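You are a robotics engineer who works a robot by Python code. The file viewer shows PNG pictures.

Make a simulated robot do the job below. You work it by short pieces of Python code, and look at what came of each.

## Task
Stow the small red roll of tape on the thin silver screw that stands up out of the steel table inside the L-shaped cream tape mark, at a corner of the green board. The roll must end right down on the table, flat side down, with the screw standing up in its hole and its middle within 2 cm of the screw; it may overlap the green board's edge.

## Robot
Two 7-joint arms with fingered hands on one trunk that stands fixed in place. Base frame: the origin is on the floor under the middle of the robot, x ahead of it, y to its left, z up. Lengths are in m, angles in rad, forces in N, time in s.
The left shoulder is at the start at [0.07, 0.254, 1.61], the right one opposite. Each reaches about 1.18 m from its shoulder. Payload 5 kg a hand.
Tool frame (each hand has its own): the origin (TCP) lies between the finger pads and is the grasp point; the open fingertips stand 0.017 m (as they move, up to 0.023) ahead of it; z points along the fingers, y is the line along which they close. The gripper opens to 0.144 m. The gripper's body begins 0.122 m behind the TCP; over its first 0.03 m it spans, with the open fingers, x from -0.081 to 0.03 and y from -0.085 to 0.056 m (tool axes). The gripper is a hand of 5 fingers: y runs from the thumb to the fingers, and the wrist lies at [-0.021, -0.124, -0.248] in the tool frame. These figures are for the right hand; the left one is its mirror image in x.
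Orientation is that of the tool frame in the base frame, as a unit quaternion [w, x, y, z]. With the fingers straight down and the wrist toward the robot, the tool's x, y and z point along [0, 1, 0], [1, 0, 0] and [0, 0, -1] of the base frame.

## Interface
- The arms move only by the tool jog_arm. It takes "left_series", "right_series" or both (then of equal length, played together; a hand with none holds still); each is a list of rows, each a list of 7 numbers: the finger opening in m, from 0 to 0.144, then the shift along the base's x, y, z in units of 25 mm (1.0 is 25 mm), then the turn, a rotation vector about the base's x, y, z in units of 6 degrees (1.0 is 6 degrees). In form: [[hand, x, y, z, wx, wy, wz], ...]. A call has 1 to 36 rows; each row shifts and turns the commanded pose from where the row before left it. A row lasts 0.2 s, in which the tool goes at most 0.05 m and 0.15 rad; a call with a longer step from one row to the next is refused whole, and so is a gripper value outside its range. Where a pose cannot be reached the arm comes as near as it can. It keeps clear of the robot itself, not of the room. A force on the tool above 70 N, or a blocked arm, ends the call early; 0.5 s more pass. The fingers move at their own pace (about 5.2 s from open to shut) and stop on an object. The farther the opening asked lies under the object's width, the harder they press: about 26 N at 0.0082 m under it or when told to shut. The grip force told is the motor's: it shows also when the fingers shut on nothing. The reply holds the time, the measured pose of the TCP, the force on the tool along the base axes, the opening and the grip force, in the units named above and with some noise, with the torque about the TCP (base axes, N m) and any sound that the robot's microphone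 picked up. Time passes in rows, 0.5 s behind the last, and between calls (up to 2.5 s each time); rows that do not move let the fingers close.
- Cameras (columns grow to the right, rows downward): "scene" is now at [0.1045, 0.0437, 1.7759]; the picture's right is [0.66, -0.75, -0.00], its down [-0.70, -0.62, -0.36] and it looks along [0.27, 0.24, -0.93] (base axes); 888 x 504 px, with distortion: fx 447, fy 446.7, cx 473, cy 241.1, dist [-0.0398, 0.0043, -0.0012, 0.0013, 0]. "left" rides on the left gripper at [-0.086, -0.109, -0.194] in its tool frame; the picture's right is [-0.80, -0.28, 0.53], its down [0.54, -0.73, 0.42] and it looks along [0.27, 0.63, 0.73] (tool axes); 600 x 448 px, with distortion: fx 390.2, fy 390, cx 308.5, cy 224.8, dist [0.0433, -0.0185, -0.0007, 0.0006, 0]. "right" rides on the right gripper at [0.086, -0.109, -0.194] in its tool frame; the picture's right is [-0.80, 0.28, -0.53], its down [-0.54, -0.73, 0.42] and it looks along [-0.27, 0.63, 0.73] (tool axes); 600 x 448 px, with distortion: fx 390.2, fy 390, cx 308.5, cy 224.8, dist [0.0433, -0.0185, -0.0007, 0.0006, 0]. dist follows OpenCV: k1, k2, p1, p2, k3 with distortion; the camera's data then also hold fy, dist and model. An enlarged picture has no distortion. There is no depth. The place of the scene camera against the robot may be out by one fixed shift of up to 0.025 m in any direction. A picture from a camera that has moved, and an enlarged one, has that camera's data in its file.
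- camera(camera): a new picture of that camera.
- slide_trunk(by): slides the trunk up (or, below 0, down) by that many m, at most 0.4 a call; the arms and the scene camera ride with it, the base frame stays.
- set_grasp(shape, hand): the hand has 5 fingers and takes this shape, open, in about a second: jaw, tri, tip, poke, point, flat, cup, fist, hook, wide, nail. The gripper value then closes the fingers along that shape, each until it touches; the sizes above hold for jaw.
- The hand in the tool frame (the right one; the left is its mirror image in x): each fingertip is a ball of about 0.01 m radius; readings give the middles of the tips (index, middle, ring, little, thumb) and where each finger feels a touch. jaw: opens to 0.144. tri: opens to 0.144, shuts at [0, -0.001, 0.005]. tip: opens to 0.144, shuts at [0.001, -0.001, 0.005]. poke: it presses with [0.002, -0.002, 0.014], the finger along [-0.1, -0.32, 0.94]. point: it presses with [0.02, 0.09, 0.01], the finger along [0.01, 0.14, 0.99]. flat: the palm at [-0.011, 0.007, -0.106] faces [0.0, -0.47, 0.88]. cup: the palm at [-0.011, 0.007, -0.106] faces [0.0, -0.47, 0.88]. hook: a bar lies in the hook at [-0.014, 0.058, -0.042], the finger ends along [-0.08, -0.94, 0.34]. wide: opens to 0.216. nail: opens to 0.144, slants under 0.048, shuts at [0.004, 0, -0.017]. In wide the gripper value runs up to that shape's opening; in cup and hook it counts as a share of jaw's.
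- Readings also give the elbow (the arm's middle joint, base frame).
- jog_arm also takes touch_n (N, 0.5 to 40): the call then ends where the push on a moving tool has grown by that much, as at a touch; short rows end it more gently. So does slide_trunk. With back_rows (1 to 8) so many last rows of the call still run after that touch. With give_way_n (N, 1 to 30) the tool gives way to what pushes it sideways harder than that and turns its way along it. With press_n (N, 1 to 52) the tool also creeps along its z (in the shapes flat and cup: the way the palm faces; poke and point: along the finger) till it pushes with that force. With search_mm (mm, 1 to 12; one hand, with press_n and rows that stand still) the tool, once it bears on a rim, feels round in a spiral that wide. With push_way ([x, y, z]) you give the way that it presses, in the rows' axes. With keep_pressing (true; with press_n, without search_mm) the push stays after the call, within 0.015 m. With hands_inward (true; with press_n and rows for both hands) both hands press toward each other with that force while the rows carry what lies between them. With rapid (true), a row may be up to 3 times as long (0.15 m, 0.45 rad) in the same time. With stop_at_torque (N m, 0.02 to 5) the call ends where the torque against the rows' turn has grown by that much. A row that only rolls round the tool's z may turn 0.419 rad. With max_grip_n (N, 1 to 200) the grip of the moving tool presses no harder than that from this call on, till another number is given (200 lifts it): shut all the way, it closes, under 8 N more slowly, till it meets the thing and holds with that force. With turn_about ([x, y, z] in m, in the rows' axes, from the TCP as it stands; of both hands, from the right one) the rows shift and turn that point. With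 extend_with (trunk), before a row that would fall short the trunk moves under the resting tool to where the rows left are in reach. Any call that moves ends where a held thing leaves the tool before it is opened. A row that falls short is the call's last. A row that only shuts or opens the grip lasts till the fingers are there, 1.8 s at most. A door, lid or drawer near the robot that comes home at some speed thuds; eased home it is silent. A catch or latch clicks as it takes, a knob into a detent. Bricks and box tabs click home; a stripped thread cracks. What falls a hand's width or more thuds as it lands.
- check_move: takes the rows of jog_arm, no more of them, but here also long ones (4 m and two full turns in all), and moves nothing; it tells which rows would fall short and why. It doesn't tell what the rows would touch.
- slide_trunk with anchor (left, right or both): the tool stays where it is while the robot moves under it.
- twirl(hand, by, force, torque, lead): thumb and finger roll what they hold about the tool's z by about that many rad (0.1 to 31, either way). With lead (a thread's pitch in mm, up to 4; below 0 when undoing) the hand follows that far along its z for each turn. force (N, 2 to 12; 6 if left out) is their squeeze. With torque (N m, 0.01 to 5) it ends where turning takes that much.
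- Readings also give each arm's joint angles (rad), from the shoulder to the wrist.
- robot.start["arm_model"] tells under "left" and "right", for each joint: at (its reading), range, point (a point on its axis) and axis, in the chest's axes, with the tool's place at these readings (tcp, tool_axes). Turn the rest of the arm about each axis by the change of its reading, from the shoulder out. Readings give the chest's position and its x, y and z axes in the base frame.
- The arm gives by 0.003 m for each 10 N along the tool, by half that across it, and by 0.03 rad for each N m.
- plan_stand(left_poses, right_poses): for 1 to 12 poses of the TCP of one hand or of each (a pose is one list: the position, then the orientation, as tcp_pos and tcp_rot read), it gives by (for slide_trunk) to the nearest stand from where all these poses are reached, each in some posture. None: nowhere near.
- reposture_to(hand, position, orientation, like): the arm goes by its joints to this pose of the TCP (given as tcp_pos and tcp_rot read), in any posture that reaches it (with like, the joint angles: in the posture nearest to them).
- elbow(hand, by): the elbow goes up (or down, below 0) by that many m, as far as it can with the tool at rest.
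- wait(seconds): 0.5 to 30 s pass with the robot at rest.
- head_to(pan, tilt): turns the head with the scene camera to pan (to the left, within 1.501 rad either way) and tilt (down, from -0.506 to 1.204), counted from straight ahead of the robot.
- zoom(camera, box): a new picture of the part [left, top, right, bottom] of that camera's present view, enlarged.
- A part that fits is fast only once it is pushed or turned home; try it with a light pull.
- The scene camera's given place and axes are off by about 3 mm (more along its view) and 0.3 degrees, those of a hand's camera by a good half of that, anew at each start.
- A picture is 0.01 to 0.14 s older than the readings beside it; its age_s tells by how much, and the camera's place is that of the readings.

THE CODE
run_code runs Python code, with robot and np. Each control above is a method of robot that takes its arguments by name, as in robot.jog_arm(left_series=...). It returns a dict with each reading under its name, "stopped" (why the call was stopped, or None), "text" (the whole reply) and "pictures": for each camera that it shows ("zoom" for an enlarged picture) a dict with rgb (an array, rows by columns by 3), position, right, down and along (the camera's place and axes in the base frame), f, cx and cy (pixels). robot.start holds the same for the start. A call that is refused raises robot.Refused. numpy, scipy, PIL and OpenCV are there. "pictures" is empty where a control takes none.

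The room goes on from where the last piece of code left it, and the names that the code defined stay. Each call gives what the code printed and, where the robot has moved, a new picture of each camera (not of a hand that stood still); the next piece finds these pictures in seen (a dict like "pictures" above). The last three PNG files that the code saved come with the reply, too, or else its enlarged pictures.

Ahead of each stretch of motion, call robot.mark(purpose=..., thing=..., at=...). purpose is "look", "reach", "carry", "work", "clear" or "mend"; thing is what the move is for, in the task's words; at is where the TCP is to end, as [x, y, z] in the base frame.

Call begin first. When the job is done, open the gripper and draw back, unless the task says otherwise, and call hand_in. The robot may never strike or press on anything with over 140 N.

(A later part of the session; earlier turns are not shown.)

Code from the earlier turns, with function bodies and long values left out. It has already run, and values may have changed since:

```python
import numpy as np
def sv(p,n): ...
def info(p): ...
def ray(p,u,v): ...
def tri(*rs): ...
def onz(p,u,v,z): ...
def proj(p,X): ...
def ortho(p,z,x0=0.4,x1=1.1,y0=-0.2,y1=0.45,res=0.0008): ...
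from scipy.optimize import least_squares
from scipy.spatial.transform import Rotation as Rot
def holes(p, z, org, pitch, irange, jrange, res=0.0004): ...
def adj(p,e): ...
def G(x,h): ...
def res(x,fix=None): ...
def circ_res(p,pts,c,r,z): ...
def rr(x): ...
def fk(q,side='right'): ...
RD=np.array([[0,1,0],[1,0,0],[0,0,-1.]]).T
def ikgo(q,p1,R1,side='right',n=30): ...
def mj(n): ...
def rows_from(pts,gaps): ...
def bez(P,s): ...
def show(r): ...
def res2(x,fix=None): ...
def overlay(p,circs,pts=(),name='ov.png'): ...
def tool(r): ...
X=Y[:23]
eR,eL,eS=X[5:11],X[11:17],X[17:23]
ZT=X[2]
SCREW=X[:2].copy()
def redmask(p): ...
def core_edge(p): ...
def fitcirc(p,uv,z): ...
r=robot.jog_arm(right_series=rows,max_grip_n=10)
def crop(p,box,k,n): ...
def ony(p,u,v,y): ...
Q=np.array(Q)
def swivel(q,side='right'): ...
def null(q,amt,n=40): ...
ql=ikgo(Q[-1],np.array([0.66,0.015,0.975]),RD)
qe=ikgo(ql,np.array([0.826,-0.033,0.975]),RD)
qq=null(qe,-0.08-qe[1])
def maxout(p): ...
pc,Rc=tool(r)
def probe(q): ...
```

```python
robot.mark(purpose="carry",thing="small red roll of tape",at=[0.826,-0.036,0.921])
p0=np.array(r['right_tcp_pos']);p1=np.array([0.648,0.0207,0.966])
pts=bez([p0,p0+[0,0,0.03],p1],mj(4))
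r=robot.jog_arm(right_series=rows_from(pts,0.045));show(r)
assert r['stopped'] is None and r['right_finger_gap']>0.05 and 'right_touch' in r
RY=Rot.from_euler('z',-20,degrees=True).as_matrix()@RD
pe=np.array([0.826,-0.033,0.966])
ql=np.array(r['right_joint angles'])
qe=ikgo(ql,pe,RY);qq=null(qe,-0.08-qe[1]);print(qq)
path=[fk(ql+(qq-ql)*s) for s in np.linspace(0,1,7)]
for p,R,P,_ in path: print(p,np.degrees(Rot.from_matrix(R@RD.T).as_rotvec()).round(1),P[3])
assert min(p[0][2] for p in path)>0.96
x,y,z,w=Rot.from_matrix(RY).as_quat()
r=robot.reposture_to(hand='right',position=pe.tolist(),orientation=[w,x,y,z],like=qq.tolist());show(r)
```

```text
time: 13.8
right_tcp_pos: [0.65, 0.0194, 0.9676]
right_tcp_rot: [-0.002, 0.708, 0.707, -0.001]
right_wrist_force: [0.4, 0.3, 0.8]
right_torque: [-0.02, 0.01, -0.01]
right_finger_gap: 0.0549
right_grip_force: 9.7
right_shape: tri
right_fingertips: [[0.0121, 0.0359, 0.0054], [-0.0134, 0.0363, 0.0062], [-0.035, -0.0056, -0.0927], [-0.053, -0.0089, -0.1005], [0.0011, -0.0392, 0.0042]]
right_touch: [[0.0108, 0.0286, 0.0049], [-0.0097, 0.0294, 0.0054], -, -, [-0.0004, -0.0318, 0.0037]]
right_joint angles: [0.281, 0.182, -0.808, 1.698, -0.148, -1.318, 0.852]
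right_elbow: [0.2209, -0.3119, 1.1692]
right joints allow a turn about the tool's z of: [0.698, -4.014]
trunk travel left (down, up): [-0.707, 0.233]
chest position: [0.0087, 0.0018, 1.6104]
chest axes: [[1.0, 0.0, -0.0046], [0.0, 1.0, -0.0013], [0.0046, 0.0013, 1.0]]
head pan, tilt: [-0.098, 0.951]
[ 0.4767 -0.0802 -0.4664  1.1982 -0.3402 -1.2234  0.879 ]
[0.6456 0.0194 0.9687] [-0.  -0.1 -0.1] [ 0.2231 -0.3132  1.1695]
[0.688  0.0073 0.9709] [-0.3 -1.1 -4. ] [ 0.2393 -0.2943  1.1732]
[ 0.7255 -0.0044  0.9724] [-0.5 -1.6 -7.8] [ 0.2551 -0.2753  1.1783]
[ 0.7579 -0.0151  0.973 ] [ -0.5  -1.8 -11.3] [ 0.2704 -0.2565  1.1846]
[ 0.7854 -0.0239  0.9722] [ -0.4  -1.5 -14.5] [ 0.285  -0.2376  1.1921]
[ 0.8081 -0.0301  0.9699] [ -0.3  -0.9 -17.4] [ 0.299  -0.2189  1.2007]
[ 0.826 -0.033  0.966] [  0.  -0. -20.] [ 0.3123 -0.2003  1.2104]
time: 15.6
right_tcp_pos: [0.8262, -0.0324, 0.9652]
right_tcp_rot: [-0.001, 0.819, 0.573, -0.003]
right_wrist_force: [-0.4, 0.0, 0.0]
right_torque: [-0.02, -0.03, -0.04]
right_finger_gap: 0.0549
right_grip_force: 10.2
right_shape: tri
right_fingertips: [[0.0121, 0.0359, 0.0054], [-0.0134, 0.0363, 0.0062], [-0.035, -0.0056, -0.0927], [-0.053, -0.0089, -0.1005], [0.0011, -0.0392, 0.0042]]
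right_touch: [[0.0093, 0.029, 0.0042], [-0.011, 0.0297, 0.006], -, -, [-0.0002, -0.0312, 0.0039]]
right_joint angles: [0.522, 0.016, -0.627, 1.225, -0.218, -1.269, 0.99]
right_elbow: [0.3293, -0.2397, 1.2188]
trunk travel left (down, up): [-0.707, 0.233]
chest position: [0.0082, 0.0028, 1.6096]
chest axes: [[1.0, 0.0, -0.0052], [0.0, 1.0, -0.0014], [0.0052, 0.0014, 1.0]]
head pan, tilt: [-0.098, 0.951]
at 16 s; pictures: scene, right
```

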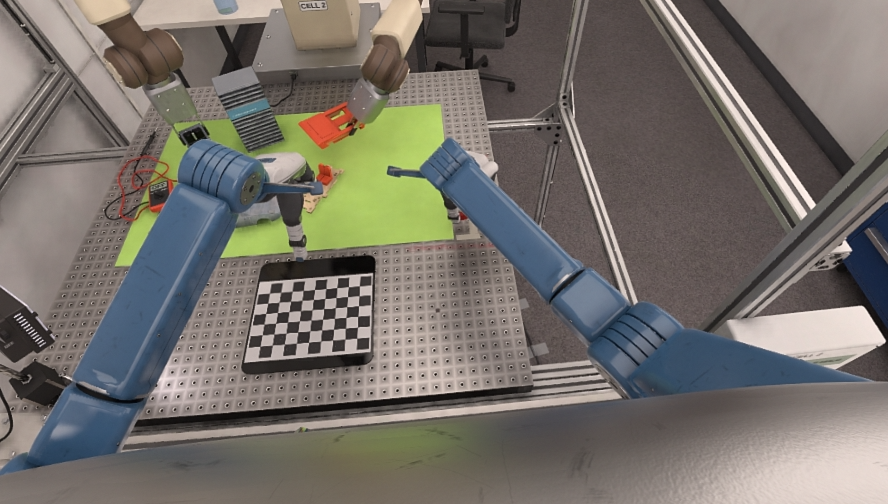

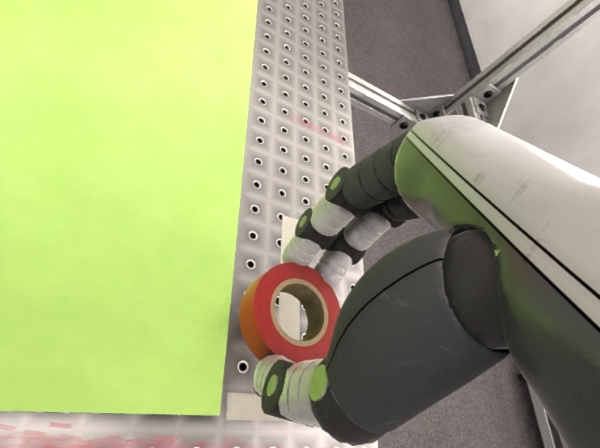

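```python
R2=robot.camera(camera='right')['pictures']['right']
Z11=robot.zoom(camera='right',box=[200,200,400,448])['pictures']['zoom']
h2=holes(adj(R2,eR),ZT,X[:2],X[4],range(-4,12),range(-4,5));h3=holes(adj(Z11,eR),ZT,X[:2],X[4],range(-4,12),range(-4,5));print(len(h2),len(h3))
g=least_squares(lambda e:np.r_[((proj(adj(R2,e),G(X,h2))-h2[:,2:])/.4).ravel(),((proj(adj(Z11,e),G(X,h3))-h3[:,2:])/.6).ravel(),(e-eR)/np.array([.002]*3+[.004]*3)],eR,x_scale=0.001);e2=g.x;print(e2,eR,g.cost)
p,R=tool(r)
z11=adj(Z11,e2)
for dz in(-0.002,0,0.002): print(dz,fitcirc(z11,core_edge(Z11),p[2]+0.0026+dz))
c=fitcirc(z11,core_edge(Z11),p[2]+0.0026)[0][:2];print('roll - screw',c-SCREW)
overlay(z11,[([*c,p[2]+.0026],.0308),([*c,p[2]+.0026],.0172),([*SCREW,ZT],.003),([*SCREW,ZT+.031],.0045)],G(X,np.array([[-1,0],[1,0],[2,0],[3,0]])))
Z12=robot.zoom(camera='scene',box=[420,180,520,255])['pictures']['zoom'];sv(Z12,'z12.png')
```

```text
35 4
[-0.0011 -0.0009  0.0014 -0.0038  0.0001 -0.0035] [ 0.0008 -0.0003  0.0015 -0.0031 -0.001  -0.0033] 3.500167601474767
-0.002 (array([ 0.8234, -0.0355,  0.0202]), np.float64(0.00012467752336572016))
0 (array([ 0.8227, -0.0343,  0.02  ]), np.float64(0.0001234037710184616))
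0.002 (array([ 0.822 , -0.033 ,  0.0198]), np.float64(0.00012213003733615448))
roll - screw [-0.003  -0.0059]
at 16 s; pictures: ov.png, z12.png
```

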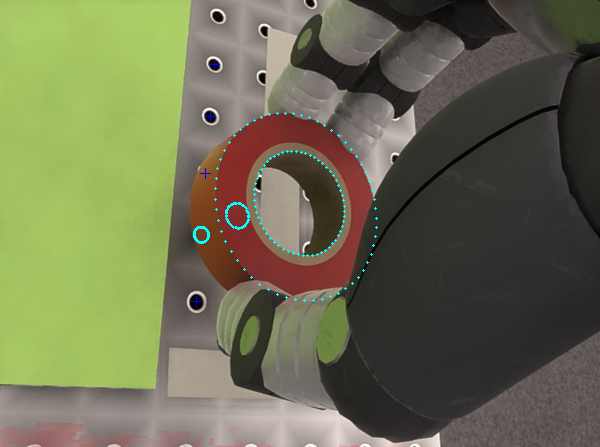

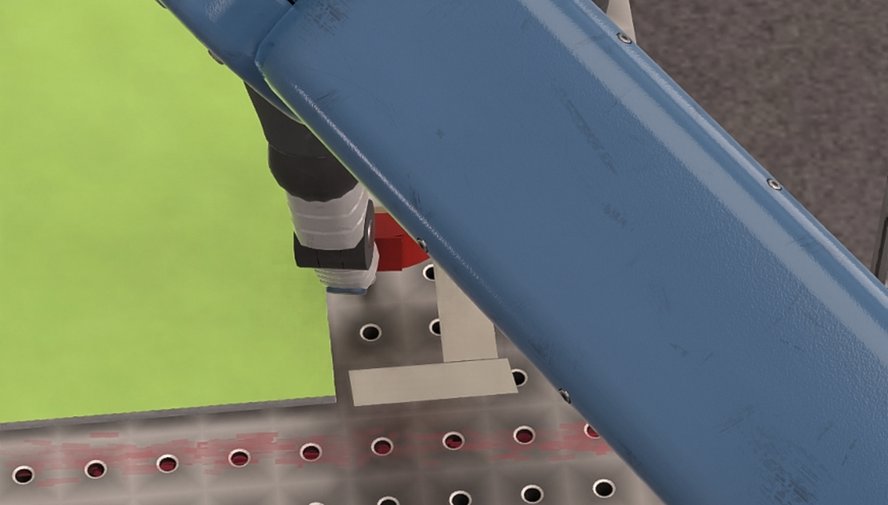

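```python
d=np.array([0.002,-0.001,-0.030]);s=np.diff(mj(4))
rows=[[0.045,*(d*k/.025),float(3.0*k/6),0,0] for k in s]
r=robot.jog_arm(right_series=rows,touch_n=3);show(r)
Z11=robot.zoom(camera='right',box=[200,200,400,448])['pictures']['zoom'];z11=adj(Z11,e2)
p,R=tool(r);c=fitcirc(z11,core_edge(Z11),p[2]+0.0026)[0][:2];print(c-SCREW)
overlay(z11,[([*SCREW,ZT+.031],.0045)],G(X,np.array([[-1,0],[1,0],[2,0],[3,0]])))
```

```text
time: 17.4
right_tcp_pos: [0.8277, -0.0331, 0.9379]
right_tcp_rot: [-0.022, 0.818, 0.575, 0.012]
right_wrist_force: [1.2, 1.2, -0.3]
right_torque: [-0.01, -0.01, -0.04]
right_finger_gap: 0.0549
right_grip_force: 10.1
right_shape: tri
right_fingertips: [[0.0121, 0.0359, 0.0054], [-0.0134, 0.0363, 0.0062], [-0.035, -0.0056, -0.0927], [-0.053, -0.0089, -0.1005], [0.0011, -0.0392, 0.0042]]
right_touch: [[0.01, 0.0292, 0.0049], [-0.0109, 0.0296, 0.0071], -, -, [-0.0003, -0.03, 0.004]]
right_joint angles: [0.51, 0.017, -0.607, 1.169, -0.194, -1.176, 1.004]
right_elbow: [0.3268, -0.2388, 1.2129]
right joints allow a turn about the tool's z of: [1.047, -1.92]
trunk travel left (down, up): [-0.707, 0.233]
chest position: [0.0084, 0.0028, 1.6096]
chest axes: [[1.0, 0.0, -0.0054], [0.0, 1.0, -0.0014], [0.0054, 0.0014, 1.0]]
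head pan, tilt: [-0.098, 0.951]
[-0.0018 -0.0051]
at 17 s; pictures: scene, right, ov.png
```

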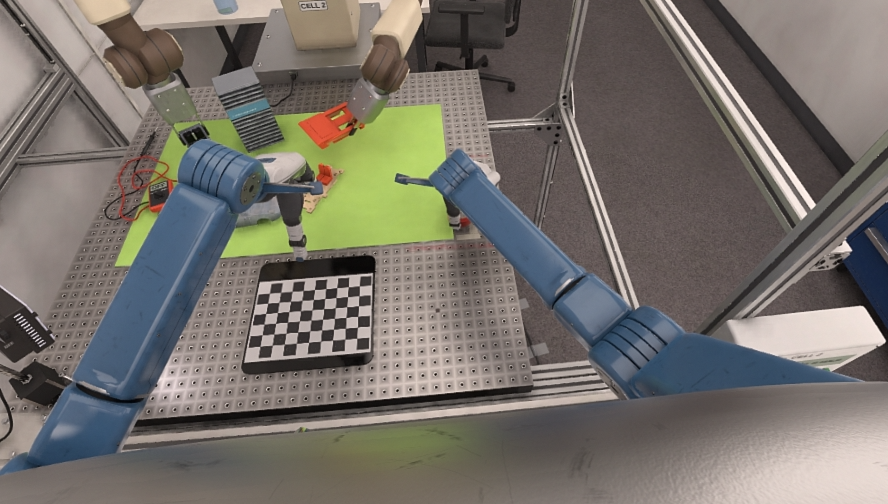

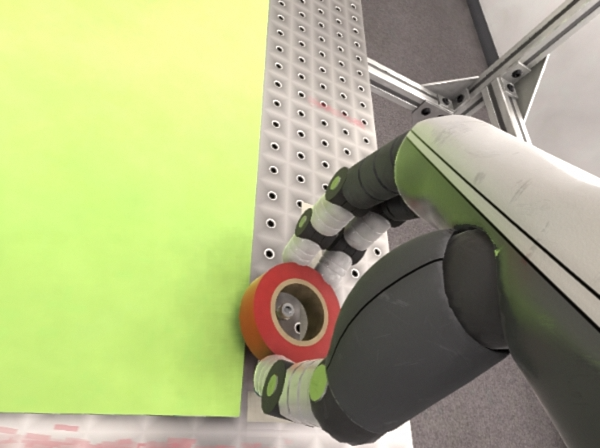

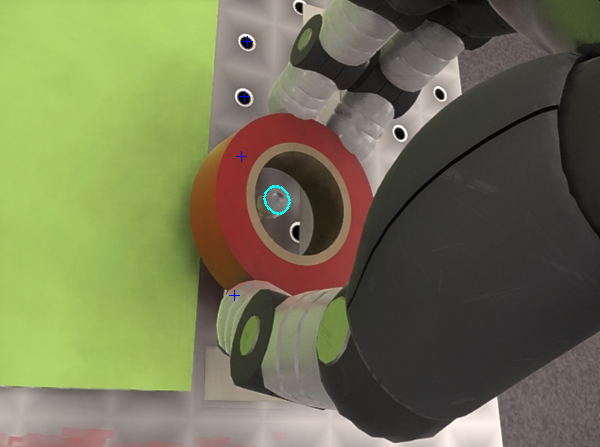

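```python
rows=[[0.045,0.0005/.025,-0.0015/.025,-0.005/.025,0.75/6,0,0],[0.045,0.0005/.025,-0.0015/.025,-0.005/.025,0.75/6,0,0],[0.045,0,-0.0005/.025,-0.003/.025,0,0,0]]+[[0.045,0,0,-0.0015/.025,0,0,0]]*6
r=robot.jog_arm(right_series=rows,touch_n=3);show(r)
Z11=robot.zoom(camera='right',box=[200,200,400,448])['pictures']['zoom'];z11=adj(Z11,e2)
p,R=tool(r);c=fitcirc(z11,core_edge(Z11),p[2]+0.0026)[0][:2];print(c-SCREW)
sv(Z11,'ov.png')
```

```text
time: 19.0
right_tcp_pos: [0.8292, -0.0371, 0.9211]
right_tcp_rot: [-0.033, 0.818, 0.574, 0.021]
right_wrist_force: [0.0, 0.0, 1.1]
right_torque: [0.0, 0.01, -0.01]
right_finger_gap: 0.0549
right_grip_force: 10.2
right_shape: tri
right_fingertips: [[0.0121, 0.0359, 0.0054], [-0.0134, 0.0363, 0.0062], [-0.035, -0.0056, -0.0927], [-0.053, -0.0089, -0.1005], [0.0011, -0.0392, 0.0042]]
right_touch: [[0.0097, 0.0281, 0.0058], [-0.0107, 0.029, 0.0068], -, -, [0.0004, -0.0313, 0.0043]]
right_joint angles: [0.503, 0.021, -0.593, 1.141, -0.175, -1.124, 1.004]
right_elbow: [0.3218, -0.2445, 1.2106]
right joints allow a turn about the tool's z of: [1.047, -1.92]
trunk travel left (down, up): [-0.708, 0.232]
chest position: [0.0081, 0.0027, 1.6096]
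chest axes: [[1.0, 0.0, -0.0052], [0.0, 1.0, -0.0013], [0.0052, 0.0013, 1.0]]
head pan, tilt: [-0.098, 0.951]
stopped in row 6 (right hand): the force on the tool changed by as much as was asked; the commanded pose now lies on the row's line, as far along as the tool got
[ 0.0013 -0.0104]
at 19 s; pictures: scene, right, ov.png
```

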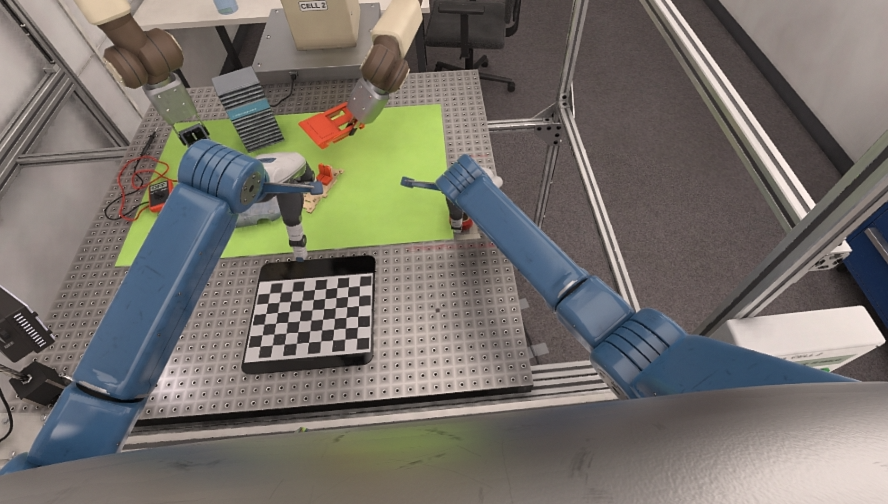

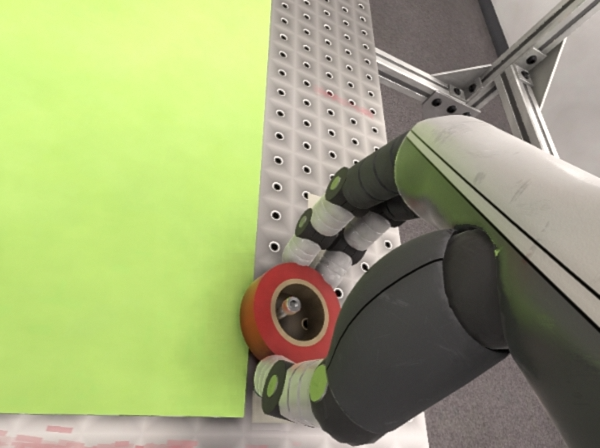

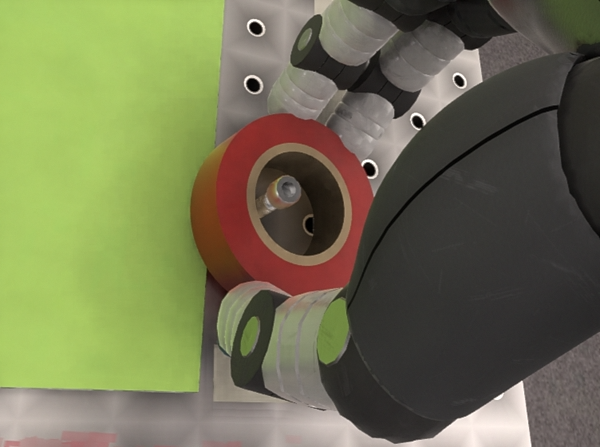

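```python
p0,R=tool(r);p1=p0+[-0.005,0.01,0.13]
qq=ikgo(np.array(r['right_joint angles']),p1,R);print(fk(qq)[2][3]);assert fk(qq)[2][3][1]>-0.27
robot.mark(purpose="clear",thing="small red roll of tape",at=p1.round(3).tolist())
pts=bez([p0,p0+[0,0,0.08],p1],mj(7))
r=robot.jog_arm(right_series=[[0.078,0,0,0,0,0,0]]+rows_from(pts,0.09));show(r)
Z13=robot.zoom(camera='scene',box=[425,190,505,245])['pictures']['zoom'];sv(Z13,'z13.png')
R3=robot.camera(camera='right')['pictures']['right'];u,v=proj(adj(R3,e2),np.array([0.826,-0.038,0.912]))[0];print(u,v)
Z14=robot.zoom(camera='right',box=[int(u-70),int(v-55),int(u+70),int(min(v+55,447))])['pictures']['zoom'];sv(Z14,'z14.png')
```

```text
[ 0.3375 -0.2475  1.2232]
time: 22.1
right_tcp_pos: [0.8246, -0.0276, 1.0532]
right_tcp_rot: [-0.033, 0.819, 0.573, 0.022]
right_wrist_force: [-0.3, 0.1, 0.6]
right_torque: [0.03, -0.02, -0.01]
right_finger_gap: 0.0882
right_grip_force: 0.0
right_shape: tri
right_fingertips: [[0.012, 0.0549, 0.0047], [-0.0124, 0.0553, 0.0065], [-0.0348, -0.01, -0.0787], [-0.0512, -0.0118, -0.088], [-0.0003, -0.0559, 0.0045]]
right_joint angles: [0.559, 0.07, -0.63, 1.408, -0.093, -1.408, 0.981]
right_elbow: [0.3431, -0.2643, 1.2284]
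right joints allow a turn about the tool's z of: [1.571, -2.443]
trunk travel left (down, up): [-0.708, 0.232]
chest position: [0.0083, 0.0029, 1.6101]
chest axes: [[1.0, 0.0, -0.0053], [0.0, 1.0, -0.0015], [0.0053, 0.0015, 1.0]]
head pan, tilt: [-0.098, 0.951]
237.12358007524364 352.15080611572404
at 22 s; pictures: scene, right, z13.png, z14.png
```

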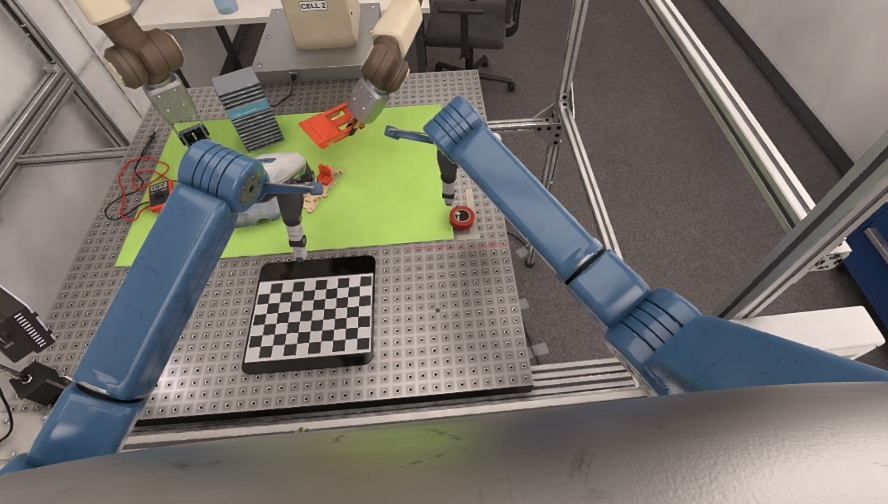

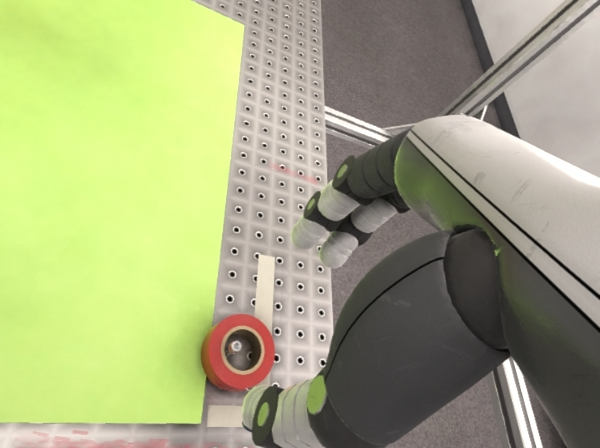

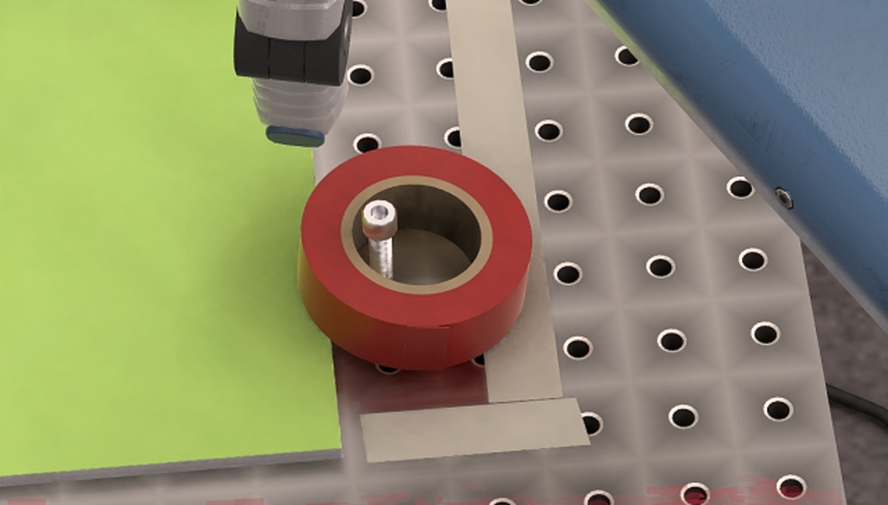

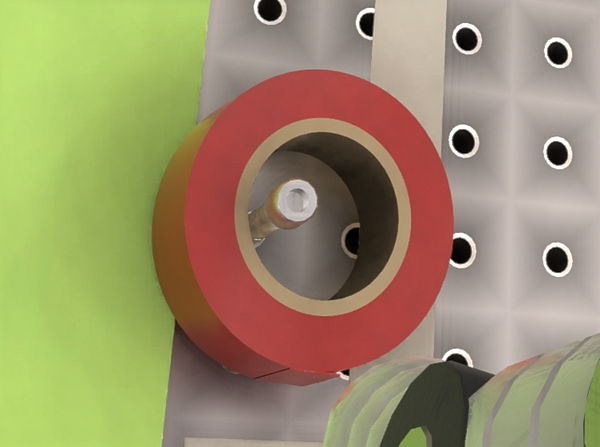

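```python
def recal(ps,e0):
    hs=[holes(adj(p,e0),ZT,X[:2],X[4],range(-12,12),range(-4,8)) for p in ps]
    return least_squares(lambda e:np.concatenate([((proj(adj(p,e),G(X,h))-h[:,2:])/.5).ravel() for p,h in zip(ps,hs) if len(h)]+[(e-e0)/np.array([.002]*3+[.004]*3)]),e0,x_scale=0.001,loss='soft_l1').x
S3=robot.camera(camera='scene')['pictures']['scene']
a=adj(Z13,recal([S3,Z13],eS));b=adj(Z14,recal([R3,Z14],e2))
rays=[ray(a,*uv) for uv in core_edge(Z13)]+[ray(b,*uv) for uv in core_edge(Z14)]
def f3(x):
    n=np.array([x[3],x[4],1]);return [(np.linalg.norm(o+d*((x[:3]-o)@n)/(d@n)-x[:3])-x[5])*1000 for o,d in rays]
g=least_squares(f3,[0.826,-0.038,0.924,0,0,0.02],x_scale=0.001);x=g.x
print('top centre above table',x[2]-ZT,'offset',x[:2]-SCREW,np.linalg.norm(x[:2]-SCREW),'tilt deg',np.degrees(np.arctan(np.hypot(x[3],x[4]))),np.std(g.fun))
```

```text
top centre above table 0.021667494558545553 offset [ 0.0003 -0.0098] 0.009820698795311786 tilt deg 5.039169415769012 0.07620460178928379
at 22 s; pictures: none, as the robot has not moved
```

Request:
hand_in()

```text
Handed in.
```

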